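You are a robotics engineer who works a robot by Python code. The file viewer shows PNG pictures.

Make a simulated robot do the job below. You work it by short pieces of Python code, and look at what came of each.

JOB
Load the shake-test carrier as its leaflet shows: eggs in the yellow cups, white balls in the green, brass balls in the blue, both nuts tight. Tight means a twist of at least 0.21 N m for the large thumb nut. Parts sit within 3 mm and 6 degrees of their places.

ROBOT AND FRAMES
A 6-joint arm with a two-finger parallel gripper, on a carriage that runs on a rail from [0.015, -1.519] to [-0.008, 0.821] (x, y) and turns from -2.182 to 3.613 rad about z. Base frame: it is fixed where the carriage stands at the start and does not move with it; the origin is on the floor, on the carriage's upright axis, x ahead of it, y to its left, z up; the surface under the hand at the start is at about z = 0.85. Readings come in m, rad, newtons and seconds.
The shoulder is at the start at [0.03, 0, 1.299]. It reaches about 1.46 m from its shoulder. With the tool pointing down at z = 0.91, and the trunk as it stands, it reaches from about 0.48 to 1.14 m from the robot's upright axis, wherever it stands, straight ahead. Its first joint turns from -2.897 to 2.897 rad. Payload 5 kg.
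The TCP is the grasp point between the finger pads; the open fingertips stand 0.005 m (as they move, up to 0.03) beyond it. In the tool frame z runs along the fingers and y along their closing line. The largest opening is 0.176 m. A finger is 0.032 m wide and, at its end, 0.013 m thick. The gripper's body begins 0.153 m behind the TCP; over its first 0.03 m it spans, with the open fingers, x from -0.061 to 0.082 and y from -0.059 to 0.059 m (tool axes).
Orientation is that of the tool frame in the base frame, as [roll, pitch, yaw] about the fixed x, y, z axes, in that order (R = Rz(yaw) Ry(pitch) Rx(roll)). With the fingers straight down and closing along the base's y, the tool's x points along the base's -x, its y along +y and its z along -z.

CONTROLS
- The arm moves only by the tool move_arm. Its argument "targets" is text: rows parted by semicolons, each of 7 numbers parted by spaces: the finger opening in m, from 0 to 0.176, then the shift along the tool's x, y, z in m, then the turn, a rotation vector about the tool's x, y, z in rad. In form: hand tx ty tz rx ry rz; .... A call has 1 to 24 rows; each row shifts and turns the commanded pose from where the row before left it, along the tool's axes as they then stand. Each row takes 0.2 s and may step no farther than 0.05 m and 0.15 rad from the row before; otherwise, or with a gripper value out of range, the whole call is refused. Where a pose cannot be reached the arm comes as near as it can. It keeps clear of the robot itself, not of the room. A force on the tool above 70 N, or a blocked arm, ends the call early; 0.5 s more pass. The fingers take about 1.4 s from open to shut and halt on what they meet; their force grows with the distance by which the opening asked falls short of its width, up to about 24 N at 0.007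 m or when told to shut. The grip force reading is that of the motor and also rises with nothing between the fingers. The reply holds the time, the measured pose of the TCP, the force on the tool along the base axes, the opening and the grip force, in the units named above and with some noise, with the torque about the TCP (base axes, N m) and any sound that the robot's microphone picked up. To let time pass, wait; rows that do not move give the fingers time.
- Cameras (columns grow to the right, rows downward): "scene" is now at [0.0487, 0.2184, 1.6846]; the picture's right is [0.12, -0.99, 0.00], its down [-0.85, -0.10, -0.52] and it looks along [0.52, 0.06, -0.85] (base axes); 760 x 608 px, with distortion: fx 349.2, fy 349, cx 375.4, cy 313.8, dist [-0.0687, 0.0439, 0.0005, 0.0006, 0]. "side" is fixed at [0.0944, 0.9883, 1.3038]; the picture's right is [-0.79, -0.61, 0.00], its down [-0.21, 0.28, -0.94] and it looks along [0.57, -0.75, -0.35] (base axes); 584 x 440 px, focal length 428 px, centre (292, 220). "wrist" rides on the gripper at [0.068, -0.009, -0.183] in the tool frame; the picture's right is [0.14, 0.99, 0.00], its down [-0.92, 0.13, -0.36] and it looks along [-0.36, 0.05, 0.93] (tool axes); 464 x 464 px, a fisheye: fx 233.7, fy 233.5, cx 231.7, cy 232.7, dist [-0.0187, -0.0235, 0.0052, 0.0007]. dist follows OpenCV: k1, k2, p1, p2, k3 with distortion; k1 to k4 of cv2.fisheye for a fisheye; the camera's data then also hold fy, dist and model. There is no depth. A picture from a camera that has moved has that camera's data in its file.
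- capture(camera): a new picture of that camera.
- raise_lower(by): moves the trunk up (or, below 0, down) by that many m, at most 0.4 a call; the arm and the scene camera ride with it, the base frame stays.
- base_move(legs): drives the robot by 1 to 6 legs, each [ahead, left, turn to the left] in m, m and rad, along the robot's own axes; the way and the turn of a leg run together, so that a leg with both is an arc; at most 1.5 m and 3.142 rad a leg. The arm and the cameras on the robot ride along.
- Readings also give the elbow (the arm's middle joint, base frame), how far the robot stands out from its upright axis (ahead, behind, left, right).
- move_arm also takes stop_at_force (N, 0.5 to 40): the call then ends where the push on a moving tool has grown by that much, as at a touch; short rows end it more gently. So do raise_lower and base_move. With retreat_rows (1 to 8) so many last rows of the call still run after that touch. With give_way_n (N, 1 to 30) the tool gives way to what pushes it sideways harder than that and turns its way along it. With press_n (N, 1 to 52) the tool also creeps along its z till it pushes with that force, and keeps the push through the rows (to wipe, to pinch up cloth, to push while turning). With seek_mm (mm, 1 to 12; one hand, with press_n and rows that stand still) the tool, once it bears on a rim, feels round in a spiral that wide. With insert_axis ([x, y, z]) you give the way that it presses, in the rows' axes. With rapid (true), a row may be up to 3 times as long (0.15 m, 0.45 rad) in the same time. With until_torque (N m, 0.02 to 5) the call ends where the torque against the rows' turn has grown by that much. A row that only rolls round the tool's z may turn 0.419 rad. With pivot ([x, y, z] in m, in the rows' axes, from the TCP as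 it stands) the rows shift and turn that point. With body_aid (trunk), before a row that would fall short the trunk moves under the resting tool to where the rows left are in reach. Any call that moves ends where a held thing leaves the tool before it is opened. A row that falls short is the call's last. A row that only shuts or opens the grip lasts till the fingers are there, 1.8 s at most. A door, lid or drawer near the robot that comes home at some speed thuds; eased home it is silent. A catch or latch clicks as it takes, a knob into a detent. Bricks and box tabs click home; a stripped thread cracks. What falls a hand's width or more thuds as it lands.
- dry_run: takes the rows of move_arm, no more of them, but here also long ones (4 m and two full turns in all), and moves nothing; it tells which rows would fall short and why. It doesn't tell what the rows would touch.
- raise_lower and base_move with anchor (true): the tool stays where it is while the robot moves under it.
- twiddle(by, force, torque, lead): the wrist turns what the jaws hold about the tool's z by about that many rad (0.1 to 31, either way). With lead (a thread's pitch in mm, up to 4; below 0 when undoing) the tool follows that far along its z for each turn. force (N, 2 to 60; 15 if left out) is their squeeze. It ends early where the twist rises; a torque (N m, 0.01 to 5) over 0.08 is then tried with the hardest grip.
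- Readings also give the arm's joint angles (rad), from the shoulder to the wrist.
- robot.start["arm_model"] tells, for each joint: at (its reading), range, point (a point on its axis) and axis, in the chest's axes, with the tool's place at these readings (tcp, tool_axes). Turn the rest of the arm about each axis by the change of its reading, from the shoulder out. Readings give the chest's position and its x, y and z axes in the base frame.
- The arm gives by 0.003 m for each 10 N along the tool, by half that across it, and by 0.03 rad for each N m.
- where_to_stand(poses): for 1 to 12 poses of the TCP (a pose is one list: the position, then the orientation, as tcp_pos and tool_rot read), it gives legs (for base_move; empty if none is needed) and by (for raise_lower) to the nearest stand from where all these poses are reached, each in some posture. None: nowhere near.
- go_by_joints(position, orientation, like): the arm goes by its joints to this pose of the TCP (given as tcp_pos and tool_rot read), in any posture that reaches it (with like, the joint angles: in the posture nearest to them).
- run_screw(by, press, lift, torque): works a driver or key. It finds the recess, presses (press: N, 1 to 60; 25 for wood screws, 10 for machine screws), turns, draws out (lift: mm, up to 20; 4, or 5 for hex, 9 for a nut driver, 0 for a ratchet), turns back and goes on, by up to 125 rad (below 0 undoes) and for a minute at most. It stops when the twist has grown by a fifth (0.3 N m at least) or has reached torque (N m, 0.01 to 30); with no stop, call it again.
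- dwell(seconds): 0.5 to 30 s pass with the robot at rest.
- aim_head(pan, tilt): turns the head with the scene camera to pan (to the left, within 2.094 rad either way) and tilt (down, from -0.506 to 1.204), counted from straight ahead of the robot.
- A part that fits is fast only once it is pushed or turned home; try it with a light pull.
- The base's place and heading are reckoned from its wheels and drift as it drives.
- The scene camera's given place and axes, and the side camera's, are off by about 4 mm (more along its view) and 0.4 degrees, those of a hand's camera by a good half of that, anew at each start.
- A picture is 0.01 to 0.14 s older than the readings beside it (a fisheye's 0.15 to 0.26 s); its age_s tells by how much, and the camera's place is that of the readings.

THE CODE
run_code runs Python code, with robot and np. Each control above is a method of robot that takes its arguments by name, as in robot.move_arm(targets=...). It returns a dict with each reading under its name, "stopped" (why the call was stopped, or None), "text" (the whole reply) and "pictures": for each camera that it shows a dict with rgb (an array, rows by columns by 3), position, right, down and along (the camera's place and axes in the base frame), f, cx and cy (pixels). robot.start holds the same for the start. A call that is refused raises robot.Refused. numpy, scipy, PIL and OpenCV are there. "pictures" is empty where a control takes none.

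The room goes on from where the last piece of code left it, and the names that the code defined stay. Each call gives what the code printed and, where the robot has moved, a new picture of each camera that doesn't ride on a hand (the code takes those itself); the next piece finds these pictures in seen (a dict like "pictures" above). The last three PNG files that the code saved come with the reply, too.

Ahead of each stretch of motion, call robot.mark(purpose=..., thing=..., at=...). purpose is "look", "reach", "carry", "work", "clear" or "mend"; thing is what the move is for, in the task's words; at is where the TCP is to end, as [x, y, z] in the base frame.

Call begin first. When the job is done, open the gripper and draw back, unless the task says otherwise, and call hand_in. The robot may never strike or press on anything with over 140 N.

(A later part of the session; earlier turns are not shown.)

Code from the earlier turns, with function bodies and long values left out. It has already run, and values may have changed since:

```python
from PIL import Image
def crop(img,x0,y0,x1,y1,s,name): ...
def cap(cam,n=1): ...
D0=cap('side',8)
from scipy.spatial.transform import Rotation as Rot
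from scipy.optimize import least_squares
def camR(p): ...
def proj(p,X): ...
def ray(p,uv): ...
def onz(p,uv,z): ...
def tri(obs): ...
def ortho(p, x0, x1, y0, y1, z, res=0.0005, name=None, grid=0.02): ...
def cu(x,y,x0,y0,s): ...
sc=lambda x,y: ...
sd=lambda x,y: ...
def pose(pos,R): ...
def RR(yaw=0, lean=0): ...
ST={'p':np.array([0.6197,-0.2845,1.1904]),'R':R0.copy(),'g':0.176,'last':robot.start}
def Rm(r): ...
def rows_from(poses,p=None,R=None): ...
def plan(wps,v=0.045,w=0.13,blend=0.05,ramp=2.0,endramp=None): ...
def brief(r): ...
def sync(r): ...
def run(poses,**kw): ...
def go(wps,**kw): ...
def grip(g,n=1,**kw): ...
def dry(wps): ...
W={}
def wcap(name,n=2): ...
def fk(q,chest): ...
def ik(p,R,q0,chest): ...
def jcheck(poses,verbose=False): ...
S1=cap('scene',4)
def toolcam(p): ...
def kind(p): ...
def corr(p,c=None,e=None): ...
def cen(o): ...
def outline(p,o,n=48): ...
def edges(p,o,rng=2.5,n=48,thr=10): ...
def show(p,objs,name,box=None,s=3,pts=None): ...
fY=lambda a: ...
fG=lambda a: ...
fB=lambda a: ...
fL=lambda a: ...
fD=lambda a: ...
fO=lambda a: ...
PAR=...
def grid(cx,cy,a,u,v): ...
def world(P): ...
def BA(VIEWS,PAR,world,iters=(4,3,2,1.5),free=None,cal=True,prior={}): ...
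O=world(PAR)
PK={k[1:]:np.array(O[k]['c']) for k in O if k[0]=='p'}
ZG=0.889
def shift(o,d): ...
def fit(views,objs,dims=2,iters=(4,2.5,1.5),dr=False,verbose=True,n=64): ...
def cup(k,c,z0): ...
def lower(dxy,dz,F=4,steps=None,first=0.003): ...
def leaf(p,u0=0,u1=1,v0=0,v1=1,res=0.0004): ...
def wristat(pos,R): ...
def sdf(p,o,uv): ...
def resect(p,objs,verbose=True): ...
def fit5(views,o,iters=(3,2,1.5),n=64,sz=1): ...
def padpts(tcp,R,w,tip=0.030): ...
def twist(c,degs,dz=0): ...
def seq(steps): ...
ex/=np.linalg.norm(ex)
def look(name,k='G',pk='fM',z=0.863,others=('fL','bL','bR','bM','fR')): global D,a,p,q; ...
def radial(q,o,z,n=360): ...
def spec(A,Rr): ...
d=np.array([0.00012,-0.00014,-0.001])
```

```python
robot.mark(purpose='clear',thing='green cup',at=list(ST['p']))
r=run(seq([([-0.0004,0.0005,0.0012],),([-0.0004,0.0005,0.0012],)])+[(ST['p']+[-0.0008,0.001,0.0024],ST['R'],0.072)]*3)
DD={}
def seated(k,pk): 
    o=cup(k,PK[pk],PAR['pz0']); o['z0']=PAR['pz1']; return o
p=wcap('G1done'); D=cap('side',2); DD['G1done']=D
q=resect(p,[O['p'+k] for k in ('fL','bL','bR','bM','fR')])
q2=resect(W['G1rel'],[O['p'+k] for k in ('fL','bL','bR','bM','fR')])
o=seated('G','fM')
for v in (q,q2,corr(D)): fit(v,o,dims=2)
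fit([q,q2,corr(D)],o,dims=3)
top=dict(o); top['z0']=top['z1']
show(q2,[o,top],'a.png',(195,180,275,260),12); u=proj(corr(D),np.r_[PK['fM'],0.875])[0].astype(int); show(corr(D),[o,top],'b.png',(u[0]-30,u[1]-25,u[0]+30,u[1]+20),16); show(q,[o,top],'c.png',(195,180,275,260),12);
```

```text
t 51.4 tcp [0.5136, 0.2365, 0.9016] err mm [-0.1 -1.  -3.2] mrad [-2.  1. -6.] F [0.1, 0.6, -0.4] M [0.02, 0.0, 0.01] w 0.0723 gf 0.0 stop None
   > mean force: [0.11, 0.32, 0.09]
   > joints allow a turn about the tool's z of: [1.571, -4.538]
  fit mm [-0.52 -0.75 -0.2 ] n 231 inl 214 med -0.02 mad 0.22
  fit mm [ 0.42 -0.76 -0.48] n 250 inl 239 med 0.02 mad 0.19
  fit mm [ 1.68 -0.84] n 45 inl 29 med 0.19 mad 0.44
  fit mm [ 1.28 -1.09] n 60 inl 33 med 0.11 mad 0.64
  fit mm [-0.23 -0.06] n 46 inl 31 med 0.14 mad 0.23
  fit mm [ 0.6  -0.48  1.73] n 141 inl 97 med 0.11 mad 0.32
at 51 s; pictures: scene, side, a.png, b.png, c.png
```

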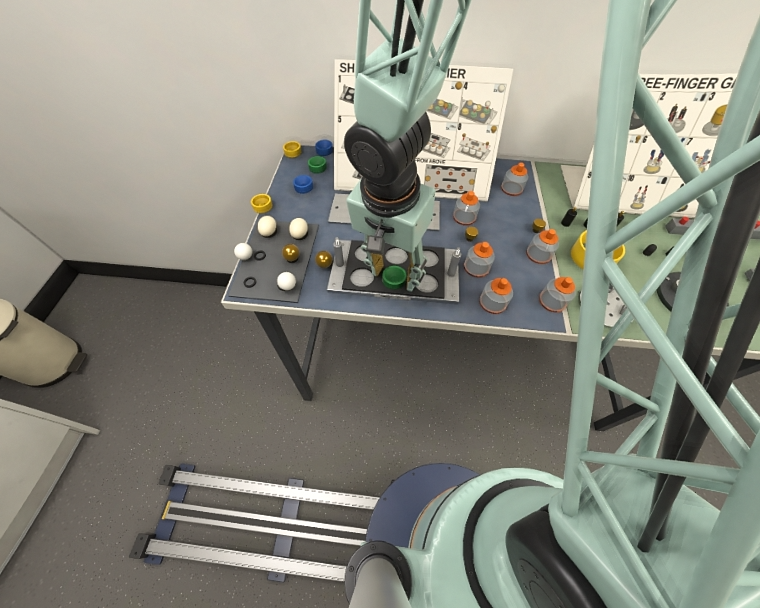

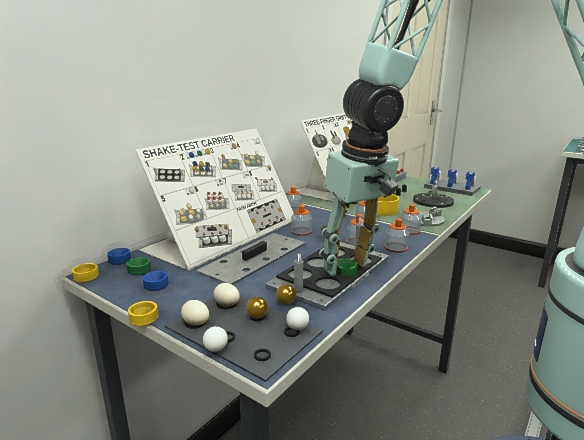

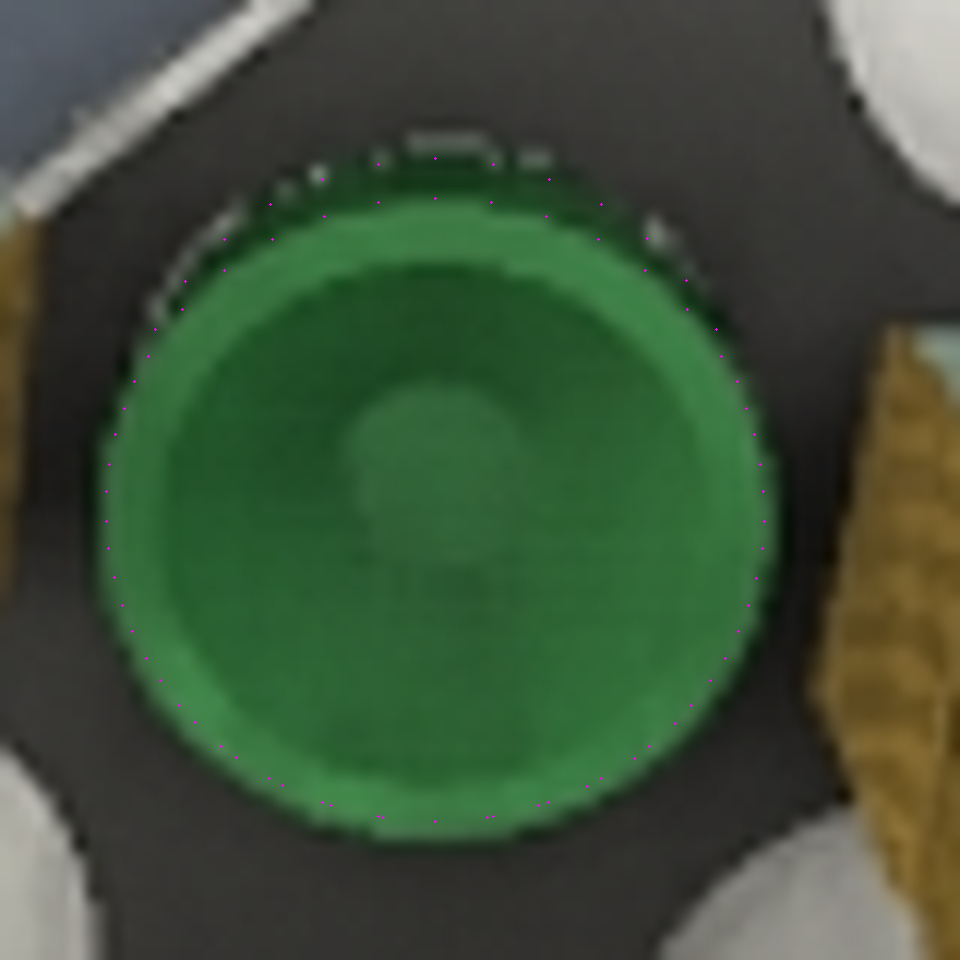

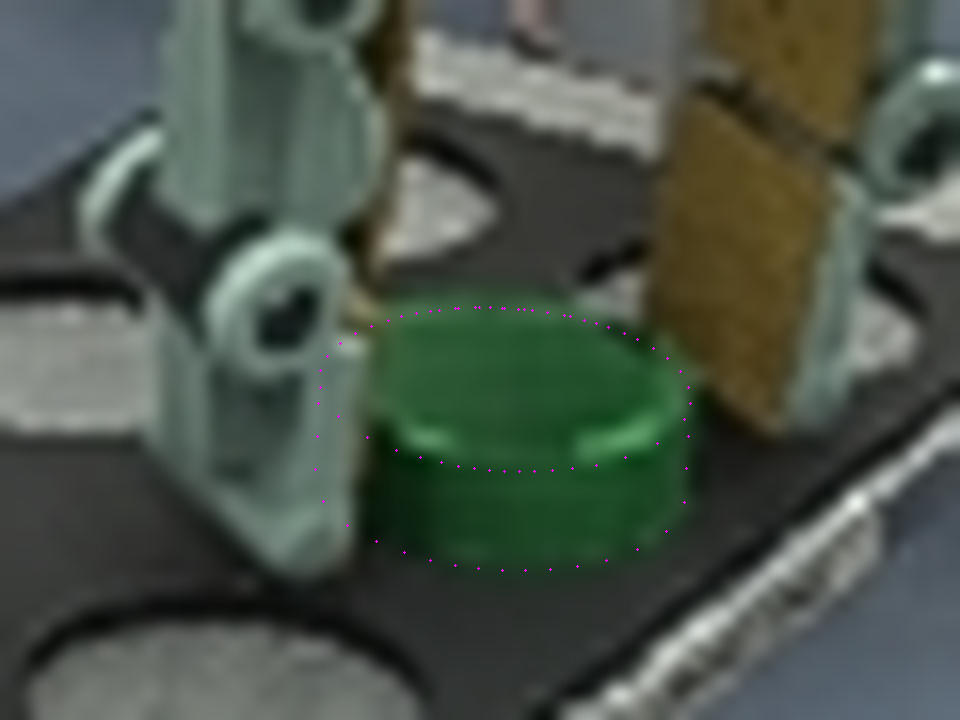

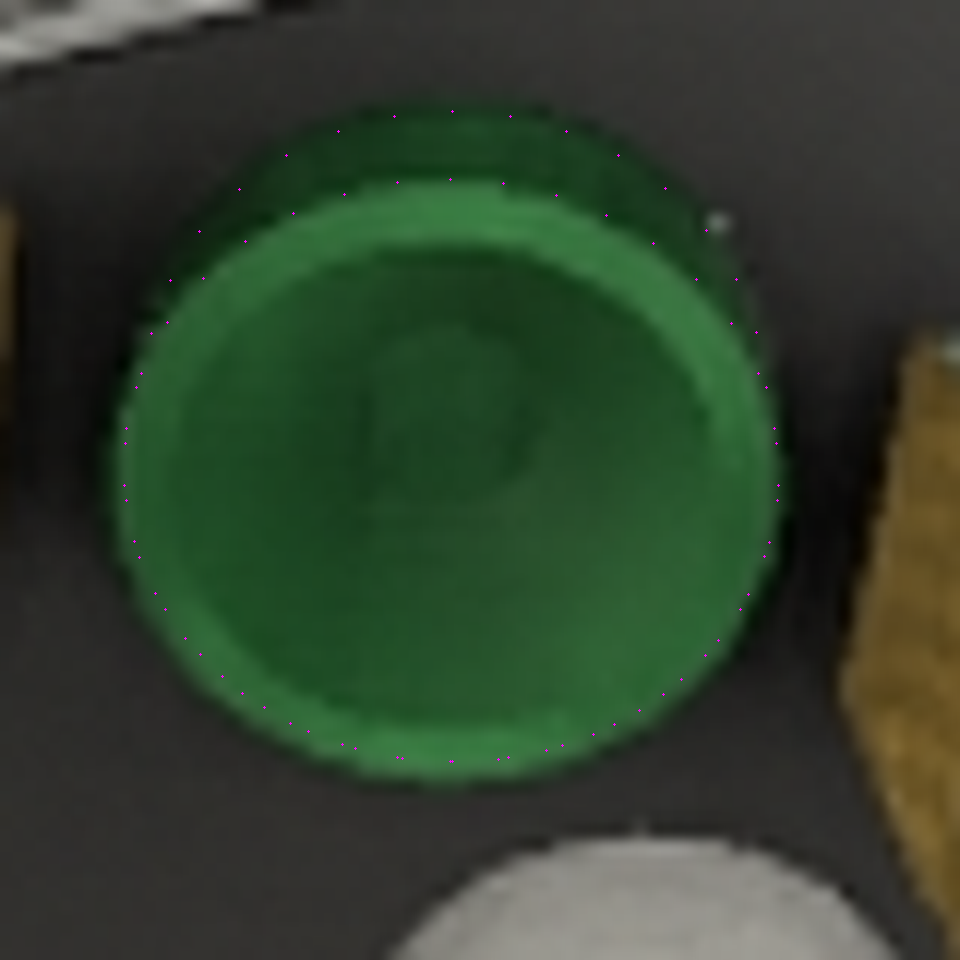

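```python
def rimfit(views,k,c,z,r0=0.0258,ri=0.021,tilt=True,verbose=True):
    fo={'Y':lambda a:a[...,:2].mean(-1),'G':lambda a:a[...,1]-0.5*a[...,2]-0.2*a[...,0],'B':lambda a:a[...,2]-0.7*a[...,0]}[k[0]]
    def mk(x):
        o=dict(t='cyl',c=np.array(c[:2])+x[:2],z0=z+x[2],z1=z+x[2],r=r0+x[3],f=fo,tilt=x[5:7]*20*tilt); i=dict(o); i['r']=ri+x[4]; i['f']=lambda a:-fo(a); return [o,i]
    x=np.zeros(7)
    for rng in (2.5,1.8,1.2):
        L=mk(x); E=[(q,j,*edges(q,L[j],rng if kind(q)=='wrist' else min(rng,1.2),72,thr=5)) for q in views for j in ((0,1) if kind(q)=='wrist' else (0,))]
        def f(x):
            L=mk(x); return np.r_[np.concatenate([sdf(q,L[j],pts)/gn for q,j,pts,gn in E]),x*10]
        s=least_squares(f,x,loss='cauchy',f_scale=0.3,x_scale=0.001); x=s.x
    L=mk(x)
    if verbose: print('  rim',np.r_[L[0]['c'],L[0]['z0']],'r',round(L[0]['r']*1e3,2),round(L[1]['r']*1e3,2),'tilt',np.degrees(L[0]['tilt']).round(1),'n',len(s.fun),int((abs(s.fun)<0.5).sum()))
    return L
rimfit([corr(W['G1pre']),corr(W['over']),corr(D0),corr(S1)],'G',O['G1']['c'],0.8715)
rimfit([corr(W['G1pre']),corr(W['over']),corr(D0),corr(S1)],'Y',O['Y1']['c'],0.8715)
Sx=cap('scene',3)
L=rimfit([q,corr(D),corr(Sx)],'G',PK['fM'],0.8815)
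L=rimfit([q,q2,corr(D),corr(Sx)],'G',PK['fM'],0.8815); print(PK['fM'])
```

```text
rim [0.7391 0.506  0.8711] r 25.72 21.0 tilt [-0.3 -1.2] n 405 353
  rim [0.7303 0.6081 0.8715] r 25.8 21.37 tilt [ 0.6 -1.3] n 439 369
  rim [0.5158 0.2369 0.8811] r 25.91 21.25 tilt [-0.3 -0.7] n 250 242
  rim [0.5158 0.237  0.8811] r 25.97 21.32 tilt [-0.3 -0.4] n 368 361
[0.5155 0.2373]
at 51 s; pictures: none, as the robot has not moved
```

```python
def resync(pos=True,rot=1.0):
    r=ST['last']
    if pos: ST['p']=np.array(r['tcp_pos'],float)
    ST['R']=Rot.from_rotvec(rot*Rot.from_matrix(Rm(r)@ST['R'].T).as_rotvec()).as_matrix()@ST['R']
resync()
PAR['cupr']=0.0258; PAR['cuph']=0.021; PAR['zt']=0.850; O=world(PAR)
def settle(pl,n=1): return pl+[pl[-1]]*n
c=np.array(O['B1']['c'])
robot.mark(purpose='reach',thing='blue cup',at=[*c,ZG])
pl=settle(plan([(ST['p']+[0,0,0.06],RR(-25,6),0.075),([0.68,0.37,1.02],RR(-40)),([0.775,0.455,1.02],RR(-45))])); jcheck(pl)
r=run(pl)
p=wcap('leaf5',6); crop(p['rgb'],0,0,464,400,2.8,'a.png')
Image.fromarray(leaf(p,0,0.5,0.3,1.0,0.00025)).save('b.png')
```

```text
rows 12 max joint step 0.19 min [-0.55  0.38  0.    1.44 -0.41  0.29  1.13] max [-0.51  0.7   0.    2.37 -0.    1.    1.33]
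t 54.1 tcp [0.7763, 0.4568, 1.0178] err mm [ 1.3  1.8 -2.2] mrad [-4.  4. -0.] F [0.2, 0.4, -0.5] M [0.02, 0.01, -0.03] w 0.0754 gf 0.2 stop None
   > joints allow a turn about the tool's z of: [1.571, -4.363]
at 54 s; pictures: scene, side, a.png, b.png
```

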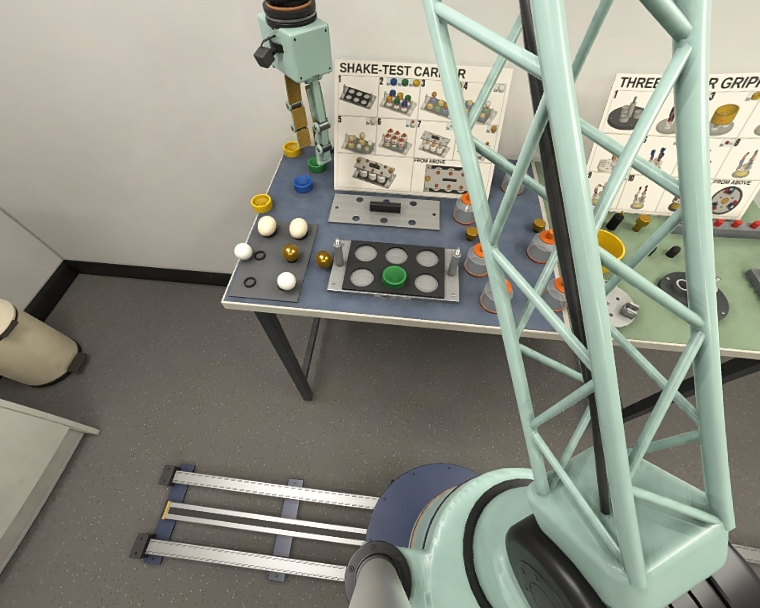

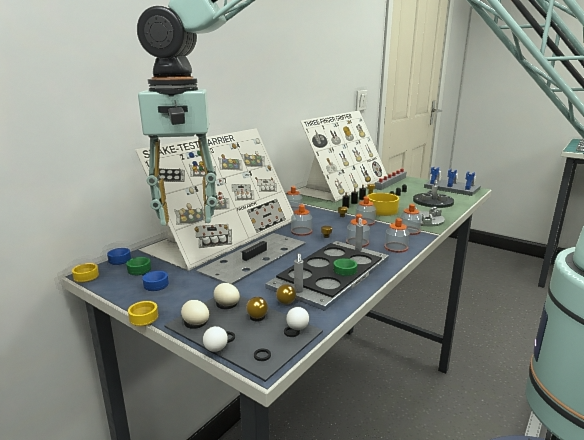

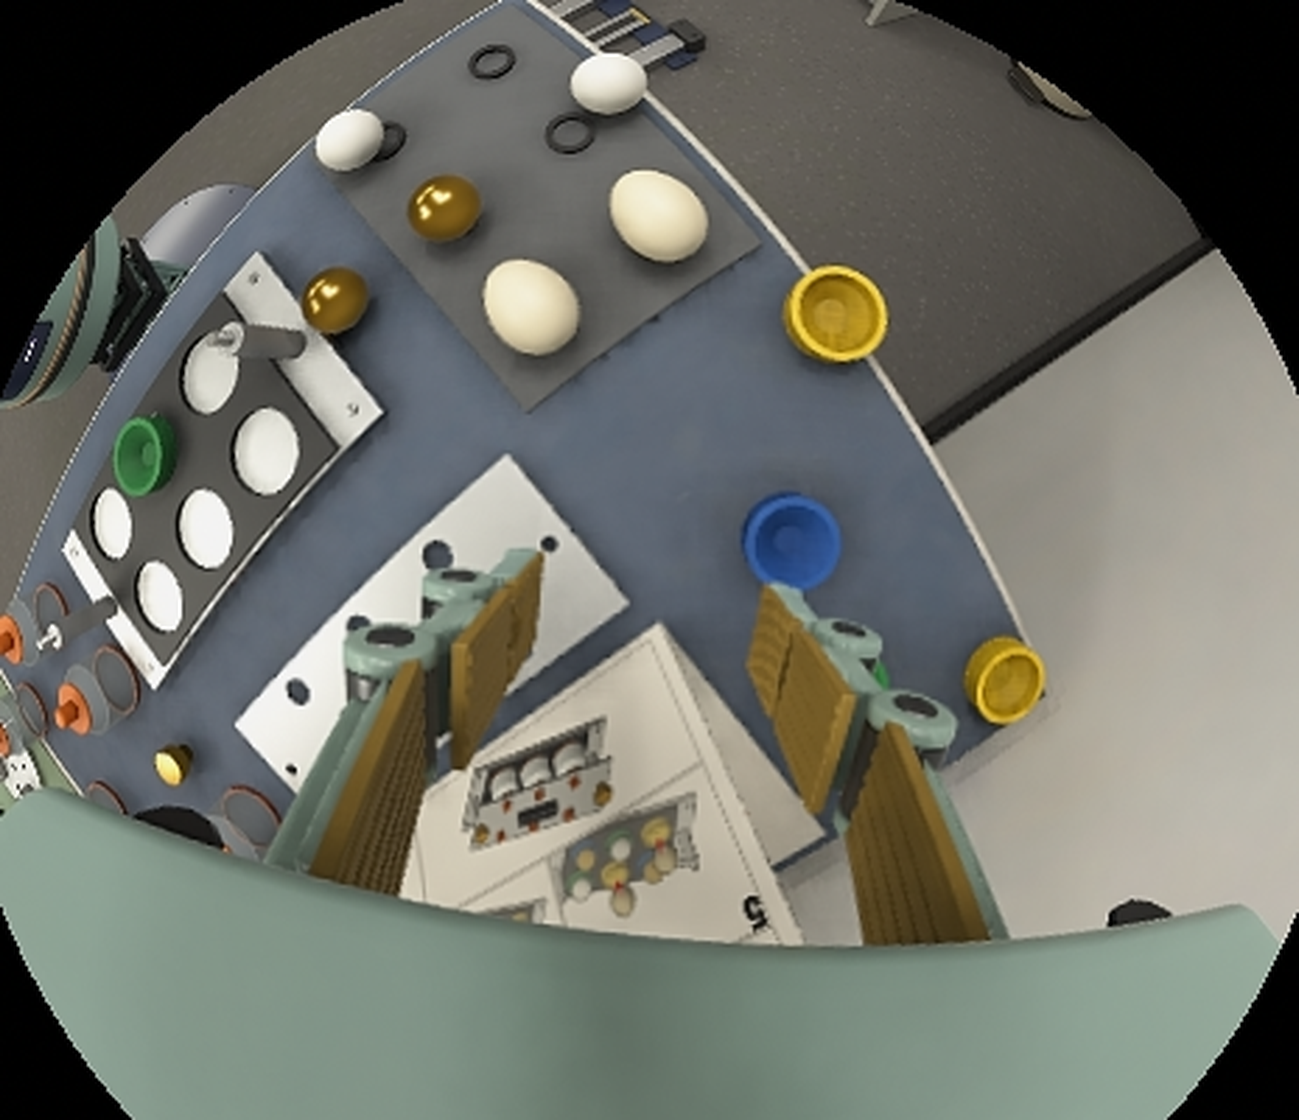

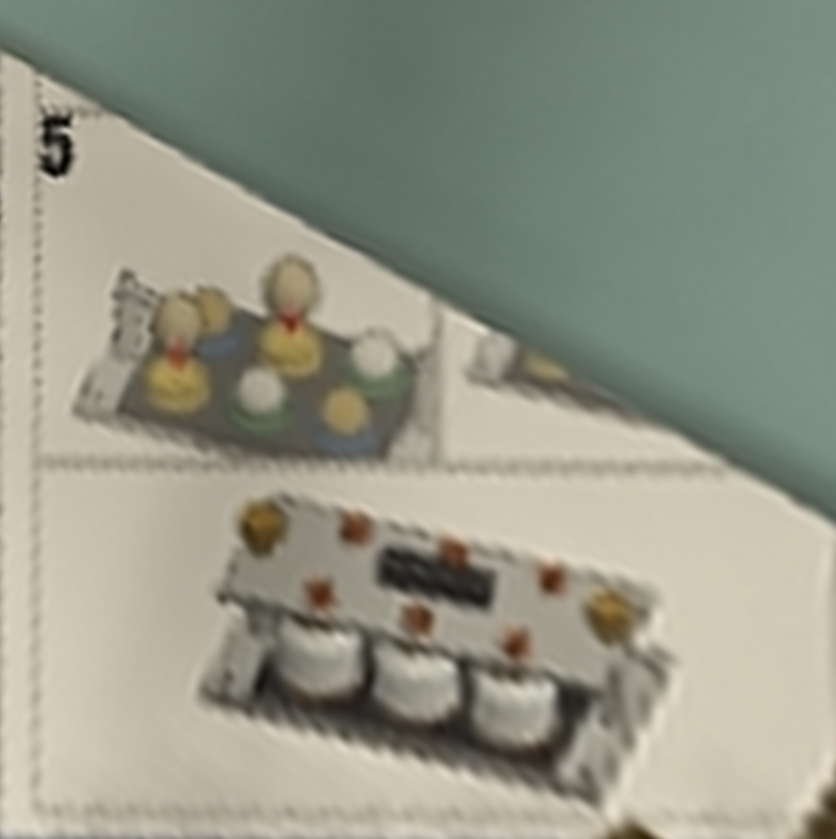

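```python
im=leaf(W['leaf5'],0.06,0.24,0.47,0.62,0.00007).astype(float); im=np.clip((im-70)*1.9,0,255).astype(np.uint8); Image.fromarray(im).save('b.png')
crop(W['leaf5']['rgb'],15,115,115,235,8,'c.png')
def rims(k,c,z):
    fo={'Y':lambda a:a[...,:2].mean(-1),'G':lambda a:a[...,1]-0.5*a[...,2]-0.2*a[...,0],'B':lambda a:a[...,2]-0.7*a[...,0]}[k[0]]
    o=dict(t='cyl',c=np.array(c[:2]),z0=z,z1=z,r=0.0259,f=fo); i=dict(o); i['r']=0.0212 if k[0]!='Y' else 0.0214; i['f']=lambda a:-fo(a); return [o,i]
q=corr(W['leaf5']); x,L=fit(q,O['B1']); fit(q,O['Y1']); fit(q,O['Y2'])
def hold_check(r,lo,hi): 
    ok=lo<r['gripper_width']<hi and r['gripper_force']>3; print('held',ok); return ok
c=np.array(O['B1']['c'])+x*0.5
ST['p']=ST['p']+np.array([0.001,0.0012,-0.0012])
r=go([([*c,0.94],None),([*c,ZG],None)],v=0.035)
r=grip(0.0); ST['g']=0.0
p=wcap('B1held')
if hold_check(r,0.046,0.055):
    t=PK['fR']; robot.mark(purpose='carry',thing='blue cup',at=[*t,0.899])
    r=run(settle(plan([([*c,0.96],None),([0.68,0.34,0.98],None),([*t,0.965],None),([*t,0.911],None)])))
    p=wcap('B1hov',3); crop(p['rgb'],80,60,400,340,4,'a.png')
```

```text
fit mm [ 0.58 -0.3 ] n 60 inl 40 med -0.27 mad 0.41
  fit mm [ 0.96 -0.34] n 62 inl 56 med -0.14 mad 0.21
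  fit mm [ 2.3  -0.63] n 64 inl 61 med -0.07 mad 0.13
t 56.0 tcp [0.8175, 0.5152, 0.8895] err mm [-1.6 -1.1  0.5] mrad [-5.  3.  2.] F [-0.1, -0.2, -1.0] M [0.01, -0.05, -0.04] w 0.0754 gf 0.2 stop None
   > joints allow a turn about the tool's z of: [1.571, -4.363]
t 57.1 tcp [0.8174, 0.5151, 0.8892] err mm [-1.7 -1.2  0.2] mrad [-4.  1.  2.] F [-0.8, 0.3, -0.1] M [0.04, 0.04, -0.01] w 0.0513 gf 23.9 stop None
   > mean force: [-0.06, -0.01, 0.22]
   > joints allow a turn about the tool's z of: [1.571, -4.363]
held True
t 60.6 tcp [0.514, 0.1625, 0.9131] err mm [-2.1 -3.   2.1] mrad [-4.  1.  2.] F [-0.1, -0.6, -0.9] M [0.04, -0.03, -0.03] w 0.0513 gf 23.5 stop None
   > joints allow a turn about the tool's z of: [1.92, -4.014]
at 61 s; pictures: scene, side, b.png, c.png, a.png
```

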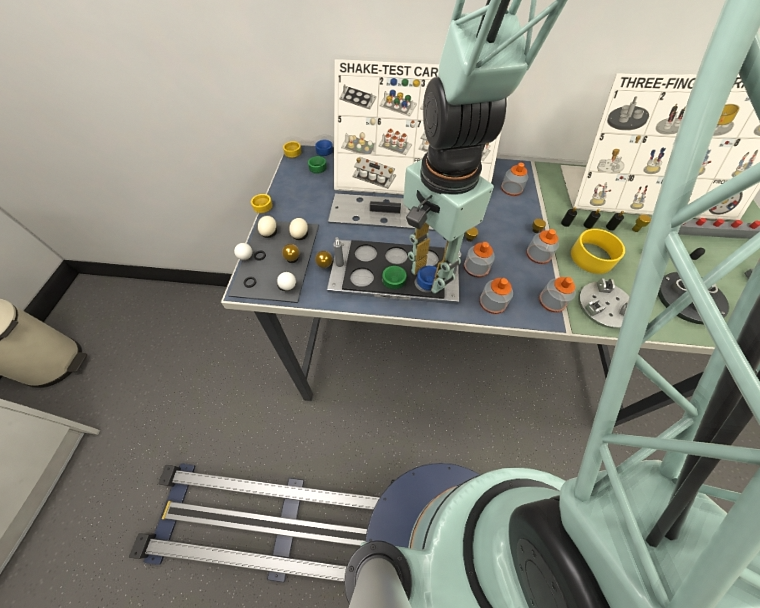

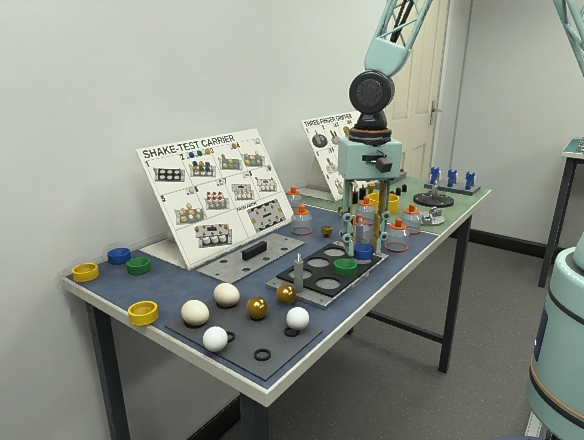

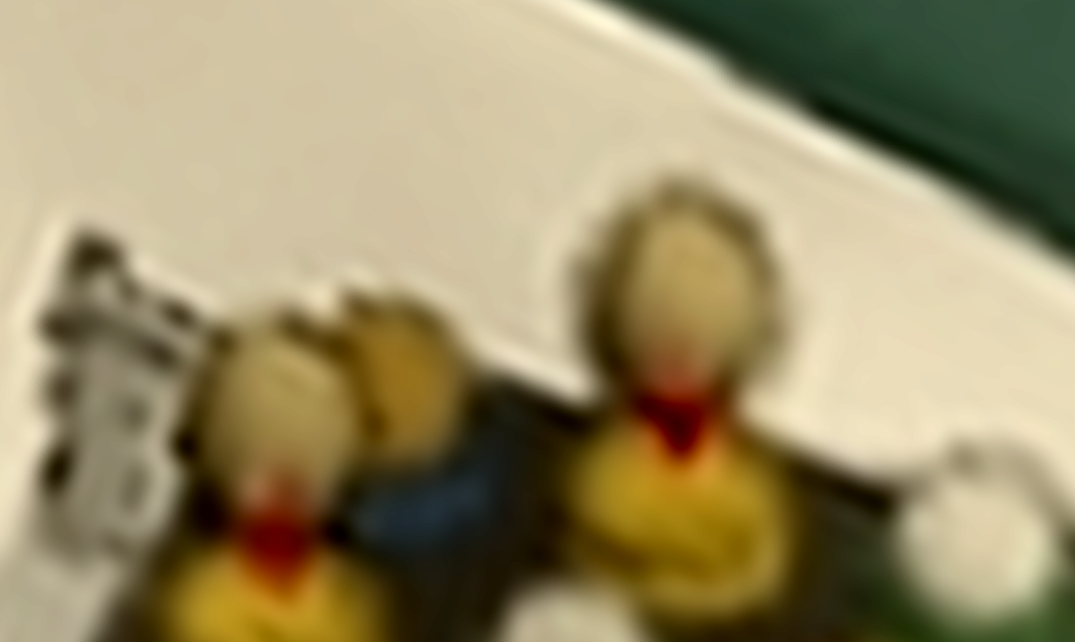

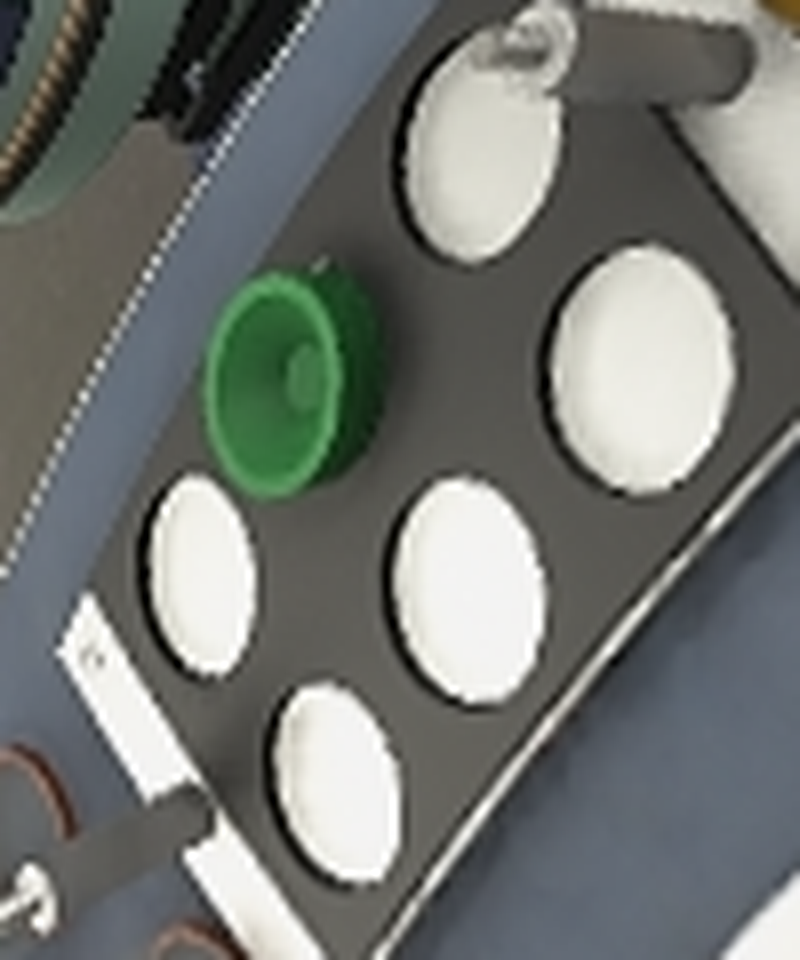

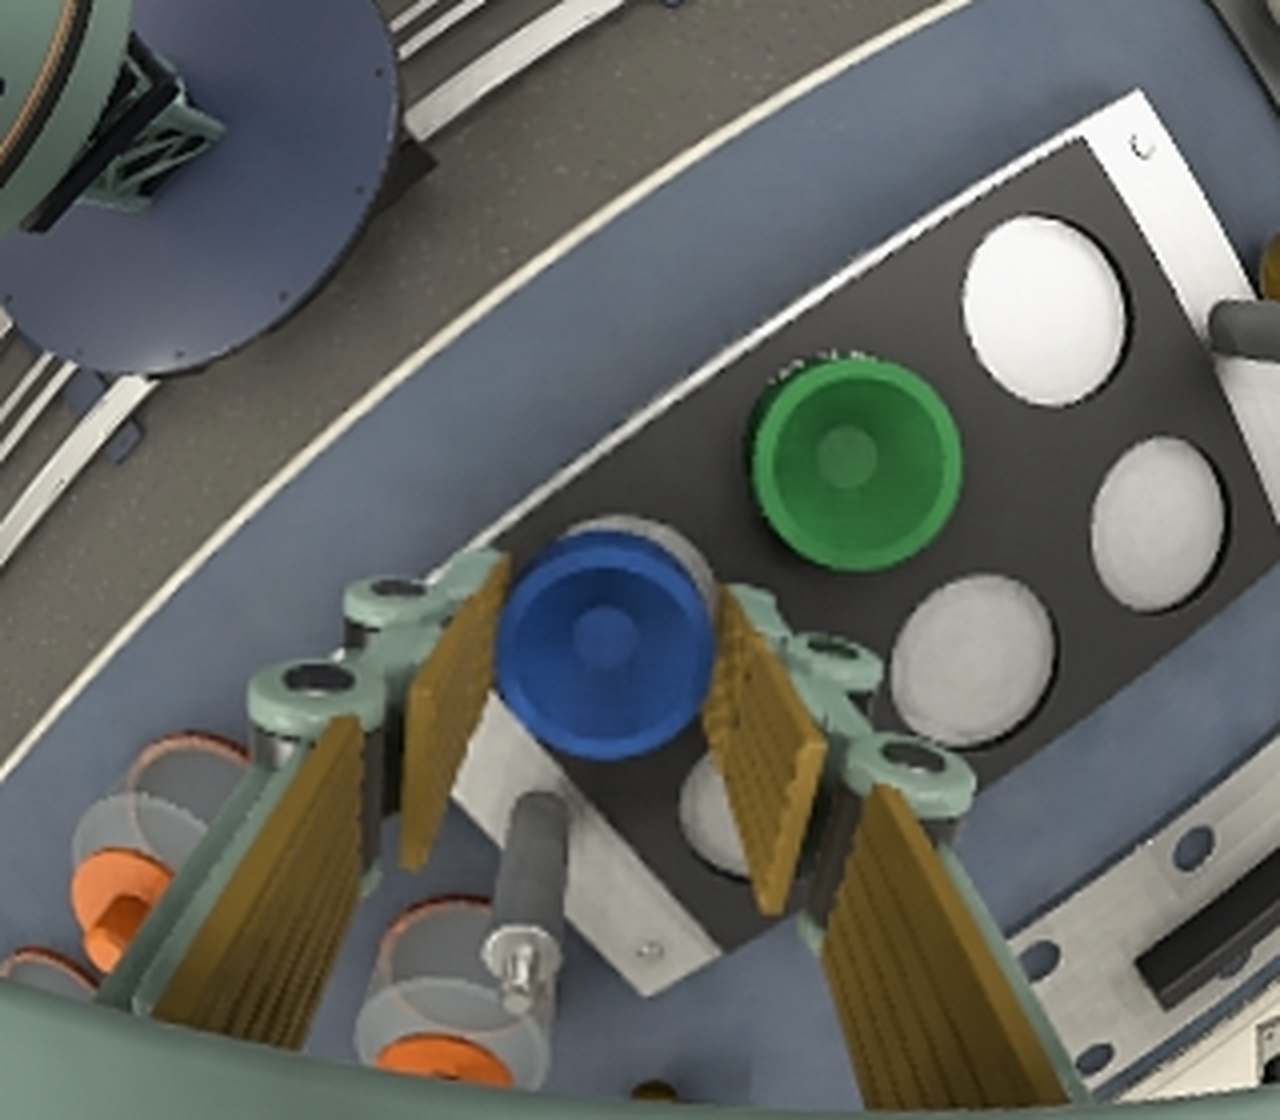

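```python
FILLED={'fM':'G'}
def refs(skip): 
    L=[O['p'+k] for k in PK if k not in FILLED and k!=skip]
    for k,cn in FILLED.items():
        if k!=skip: L+=rims(cn,CUPC.get(k,PK[k]),0.8811)
    return L
CUPC={'fM':np.array([0.5158,0.2369])}
def heldcup(q,k,c,zb):
    x,L=fit(q,[cup(k,c,zb),rims(k,c,zb+0.0211)[1]],dims=3); return np.r_[L[0]['c'],L[0]['z0']]
def cupoffset(k,pk):
    p0=W[k+'held']; q0=corr(p0); g=p0['tcp']+p0['R']@[0,0,(p0['tcp'][2]-0.85)/abs(p0['R'][2,2])]
    g=np.r_[O[k]['c'],0.85]; c0=heldcup(q0,k,g,0.85); a=camR(q0)@(c0-q0['position'])
    p1=W[k+'hov']; q1=resect(p1,refs(pk)); g=q1['position']+camR(q1).T@a
    c1=heldcup(q1,k,g,g[2]); b=camR(q1)@(c1-q1['position']); print('cam',a,b,'table z',c0[2])
    c=(g+c1)/2; d=np.r_[PK[pk],0.860]-c; print('pocket-cup mm',d*1e3)
    show(q1,[cup(k,c,c[2])]+refs(None),'a.png',(140,130,380,320),5); return d
d=cupoffset('B1','fR')
```

```text
fit mm [-1.07 -0.35 -1.29] n 85 inl 74 med 0.00 mad 0.23
  fit mm [-0.46 -0.84  0.99] n 316 inl 305 med 0.03 mad 0.18
  fit mm [ 0.05 -0.1  -0.08] n 92 inl 87 med 0.00 mad 0.24
cam [-0.0009 -0.016   0.2351] [-0.0009 -0.0159  0.2352] table z 0.8487146519650733
pocket-cup mm [  1.4903   3.5864 -12.7219]
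at 61 s; pictures: a.png
```

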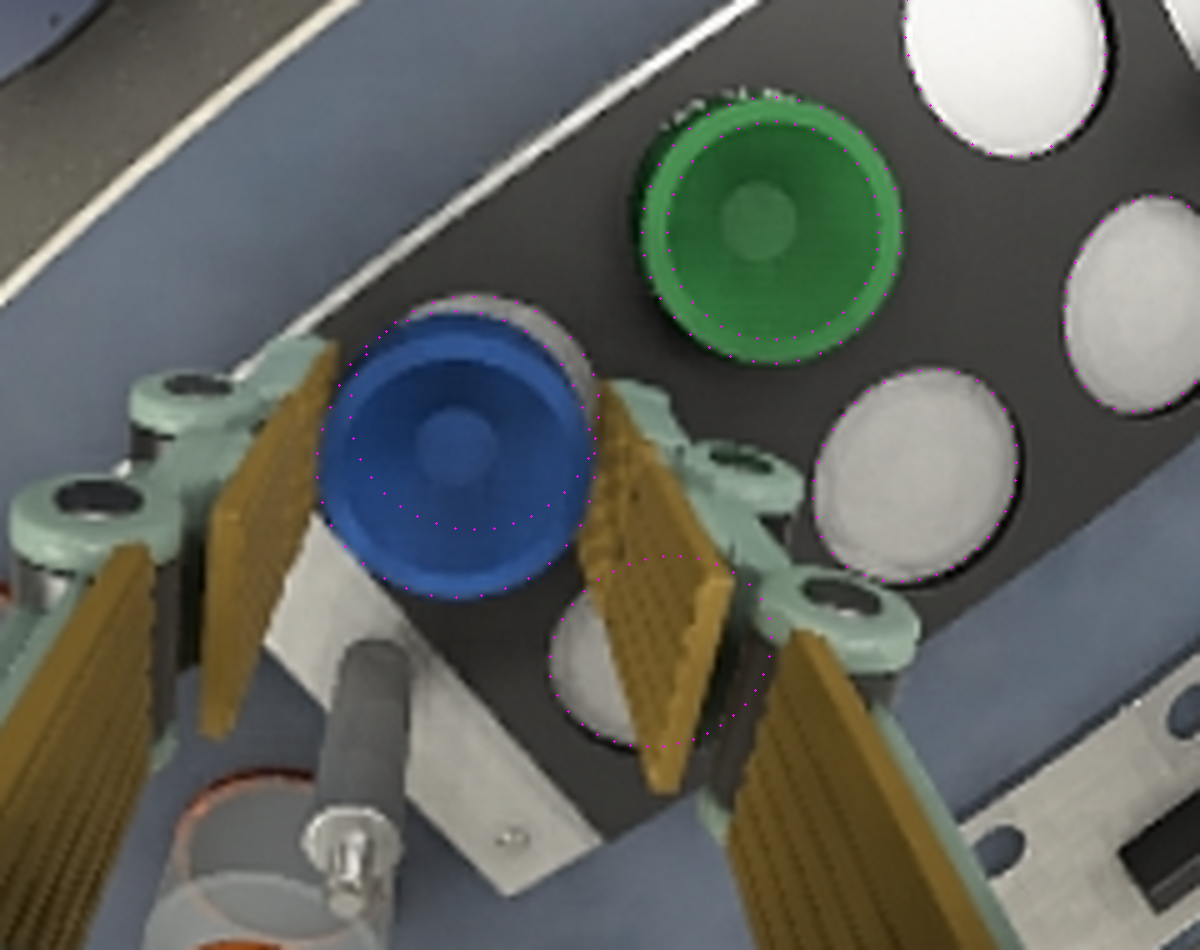

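```python
def setcup(k,pk,d):
    p0=ST['p'].copy(); h=-d[2]
    if np.hypot(*d[:2])>0.0009:
        e=np.r_[d[:2],-(h-0.0075)]
        run(settle([(p0+e*[a,a,b],ST['R'],ST['g']) for a,b in ((0.5,0.3),(0.9,0.7),(1,1))]))
        wcap(k+'hov',3); d=cupoffset(k,pk); h=-d[2]
    z0=ST['last']['tcp_pos'][2]; R=ST['R'].copy()
    r=lower(d[:2],h+0.0012,F=3,first=0.0006); ST['R']=R
    went=z0-r['tcp_pos'][2]; print('went',went,'of',h)
    if r['stopped'] and went<h-0.0028:
        robot.mark(purpose='work',thing='cup',at=[*PK[pk],ST['p'][2]-0.005])
        r=grip(ST['g'],2,press_n=6,seek_mm=2); sync(r); print('went',z0-r['tcp_pos'][2],'of',h)
    p=wcap(k+'in'); q=resect(p,refs(pk)); D=cap('side',2)
    L=rimfit([q,corr(D)],k,PK[pk],0.8812); print(PK[pk]); CUPC[pk]=L[0]['c']
    show(q,L,'b.png',(195,180,275,260),10); u=proj(corr(D),np.r_[PK[pk],0.875])[0].astype(int); show(corr(D),L[:1],'c.png',(u[0]-30,u[1]-25,u[0]+30,u[1]+20),14);
setcup('B1','fR',d)
```

```text
t 61.6 tcp [0.5161, 0.1666, 0.9084] err mm [-1.5 -2.5  2.6] mrad [-4.  1.  2.] F [0.9, -0.4, 0.5] M [0.02, -0.02, -0.02] w 0.0513 gf 23.3 stop None
   > joints allow a turn about the tool's z of: [1.92, -4.014]
  fit mm [-1.07 -0.35 -1.29] n 85 inl 74 med 0.00 mad 0.23
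  fit mm [0.2  0.94 0.25] n 310 inl 297 med 0.03 mad 0.18
  fit mm [-0.04 -0.01  0.22] n 91 inl 83 med -0.01 mad 0.21
cam [-0.0009 -0.016   0.2351] [-0.0009 -0.0159  0.2349] table z 0.8487146519650733
pocket-cup mm [-0.6278 -1.0554 -8.2206]
t 62.8 tcp [0.5159, 0.1667, 0.9059] err mm [-1.1 -1.3  9.5] mrad [-4.  1.  2.] F [0.4, 0.3, -0.7] M [0.02, 0.0, -0.01] w 0.0513 gf 23.7 stop stopped in row 3: the force on the tool changed by as much as was asked; the commanded pose now lies on the row's line, as far along as the tool got
   > joints allow a turn about the tool's z of: [1.92, -4.014]
   > stopped in row 3: the force on the tool changed by as much as was asked; the commanded pose now lies on the row's line, as far along as the tool got
went 0.0024999999999999467 of 0.008220613574587143
t 67.3 tcp [0.5141, 0.1671, 0.9003] err mm [-1.8  0.4 -5.6] mrad [-4. -5. 17.] F [0.7, -0.6, 1.0] M [-0.02, -0.06, -0.03] w 0.0513 gf 24.2 stop stopped in row 2: it sank and bears again, or is held from two sides; the commanded pose is now the measured one
   > mean force: [-0.02, 0.05, 4.64]
   > joints allow a turn about the tool's z of: [1.92, -4.014]
   > the tool went since the first touch: [-0.0013, 0.0003, 0.0]
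   > stopped in row 2: it sank and bears again, or is held from two sides; the commanded pose is now the measured one
went 0.008099999999999996 of 0.008220613574587143
  fit mm [-0.52 -0.95  0.97] n 312 inl 309 med 0.03 mad 0.15
  rim [0.5156 0.1658 0.8812] r 25.83 21.18 tilt [-2.2 -1.4] n 189 178
[0.5161 0.1655]
at 67 s; pictures: scene, side, a.png, b.png, c.png
```

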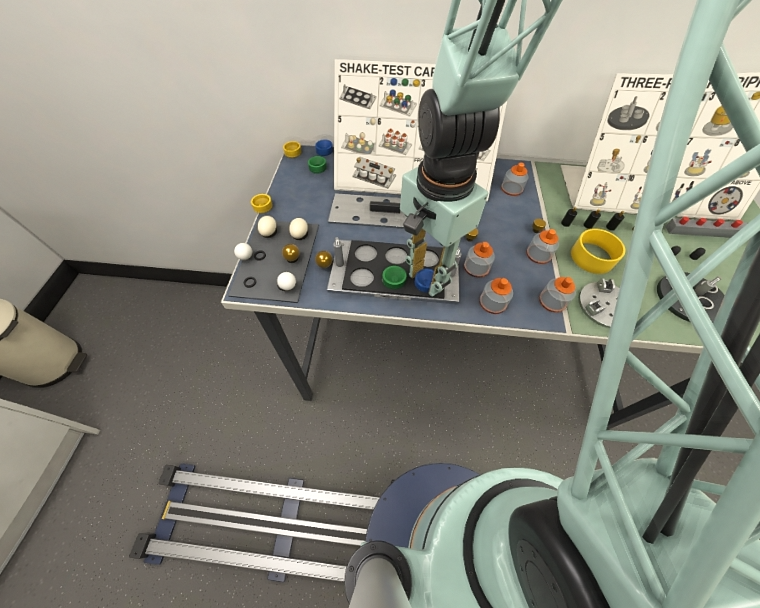

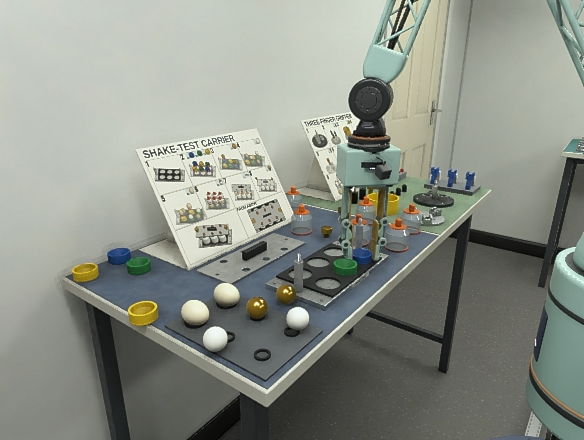

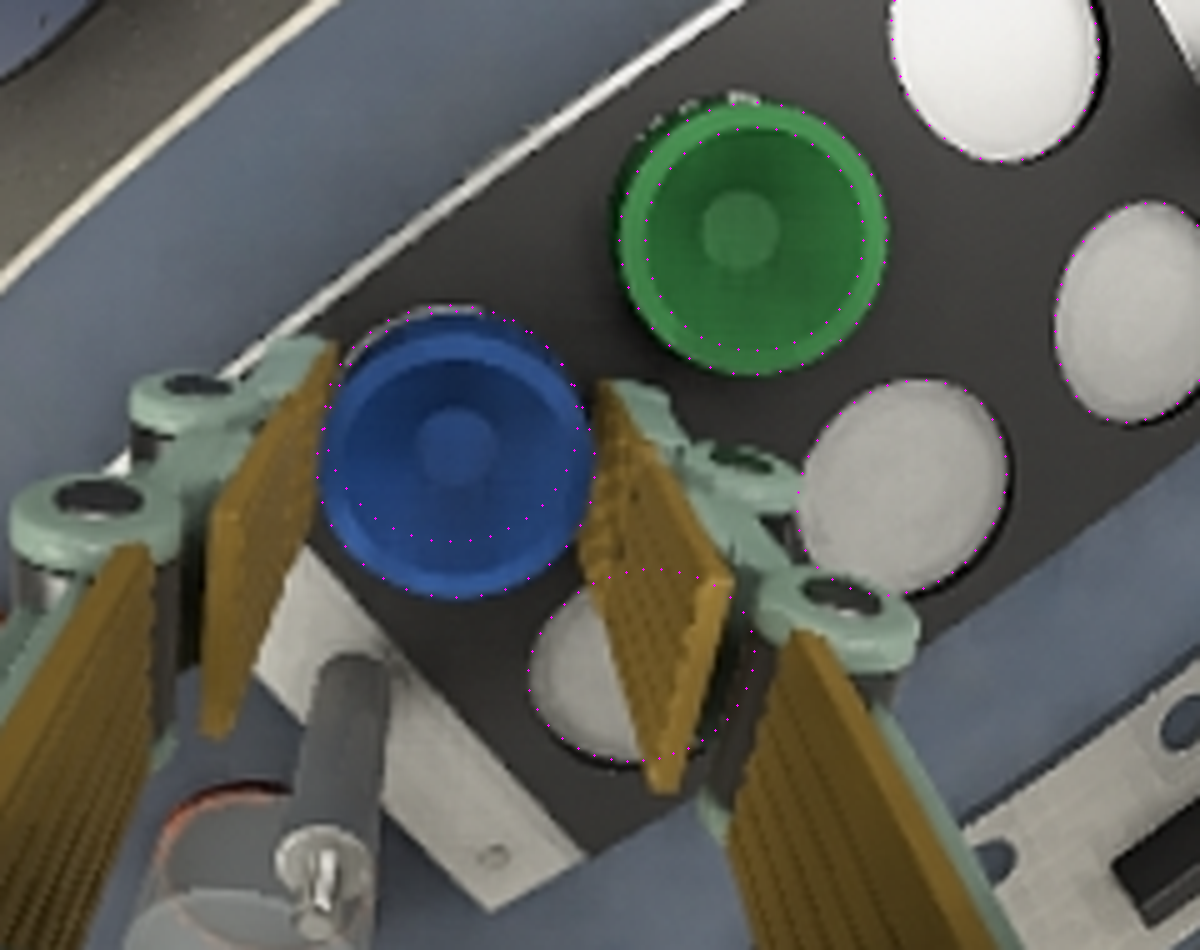

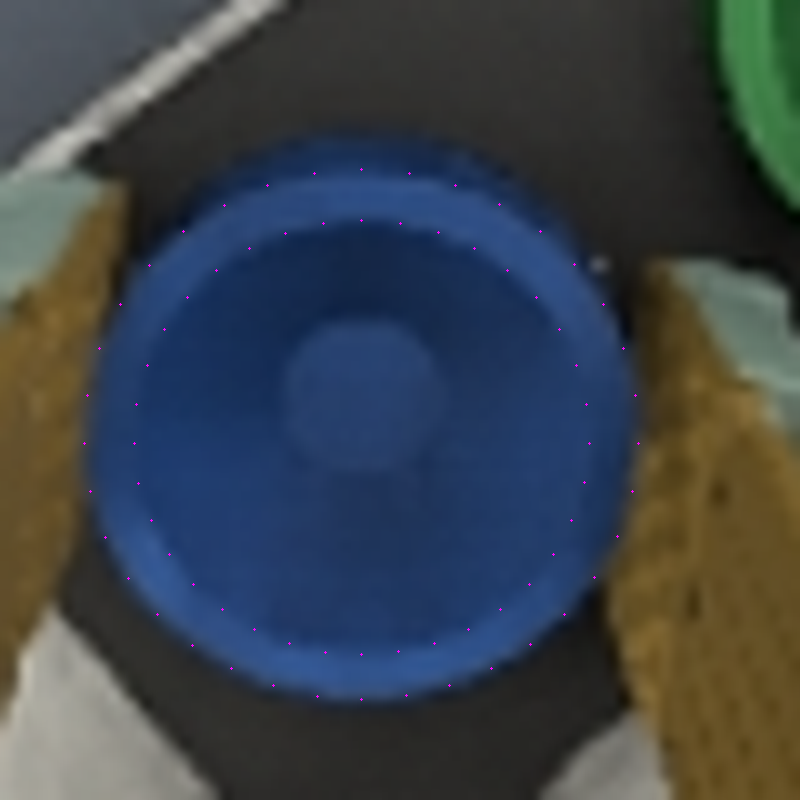

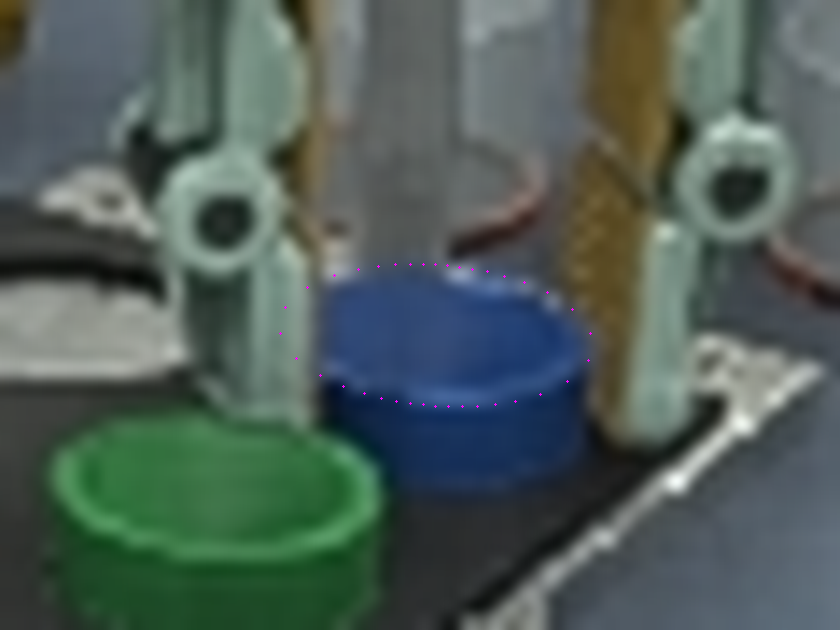

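```python
FILLED['fR']='B'
def release(g,thing):
    robot.mark(purpose='clear',thing=thing,at=list(ST['p']+[0,0,0.06])); return grip(g)
def pickcup(k,thing,via,R,zg=ZG,pre=0.045,g=0.075):
    c=np.array(O[k]['c']); ax=R[:,2]
    G=np.r_[c,zg-0.022]-ax*0.022   # the pads' contact lies 22 mm beyond the TCP
    robot.mark(purpose='reach',thing=thing,at=list(G))
    pl=settle(plan(via+[(G-ax*pre,R,g)])); jcheck(pl); r=run(pl)
    p=wcap(k+'pre'); q=corr(p); x,L=fit(q,O[k]); crop(p['rgb'],60,60,420,360,3,'a.png')
    resync(rot=0.8); return G+np.r_[x,0]*0.6
def takecup(k,thing,G,R,pk,via,Rp):
    r=go([(G,R)],v=0.025); r=grip(0.0); p=wcap(k+'held')
    if not hold_check(r,0.046,0.055): return
    q0=corr(p); c0=heldcup(q0,k,np.r_[O[k]['c'],0.85],0.85); print('cup-tcp',c0-p['tcp'])
    off=ST['R'].T@(np.r_[c0[:2],0.85]-p['tcp'])
    T=np.r_[PK[pk],0.860+0.0085]-Rp@off
    robot.mark(purpose='carry',thing=thing,at=list(T-[0,0,0.0085]))
    pl=settle(plan(via+[(T+[0,0,0.05],Rp),(T,Rp)])); jcheck(pl); r=run(pl)
    wcap(k+'hov',3); return cupoffset(k,pk)
release(0.066,'blue cup')
G=pickcup('Y1','yellow cup',[(ST['p']+[0,0,0.09],RR(-40)),([0.66,0.44,1.0],RR(5),0.075),([0.73,0.6,0.98],RR(30))],RR(30))
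print(G)
```

```text
t 67.8 tcp [0.514, 0.167, 0.9003] err mm [-0.1 -0.1  0. ] mrad [0. 0. 0.] F [0.9, -0.1, -0.1] M [-0.01, 0.02, 0.02] w 0.0663 gf 0.0 stop None
   > mean force: [0.42, -0.28, 0.08]
   > joints allow a turn about the tool's z of: [1.92, -4.014]
rows 17 max joint step 0.11 min [-0.71  0.33  0.    1.33 -0.01  0.35  0.18] max [-0.33  0.84  0.    2.37 -0.    0.99  1.1 ]
t 71.4 tcp [0.7327, 0.6085, 0.9337] err mm [ 2.  -0.1 -0.3] mrad [-1.  1. -1.] F [0.7, 0.3, -0.6] M [0.0, 0.03, -0.01] w 0.0752 gf 0.0 stop None
   > joints allow a turn about the tool's z of: [2.793, -3.142]
  fit mm [ 0.79 -0.69] n 64 inl 39 med -0.38 mad 0.56
[0.7312 0.6082 0.889 ]
at 71 s; pictures: scene, side, a.png
```

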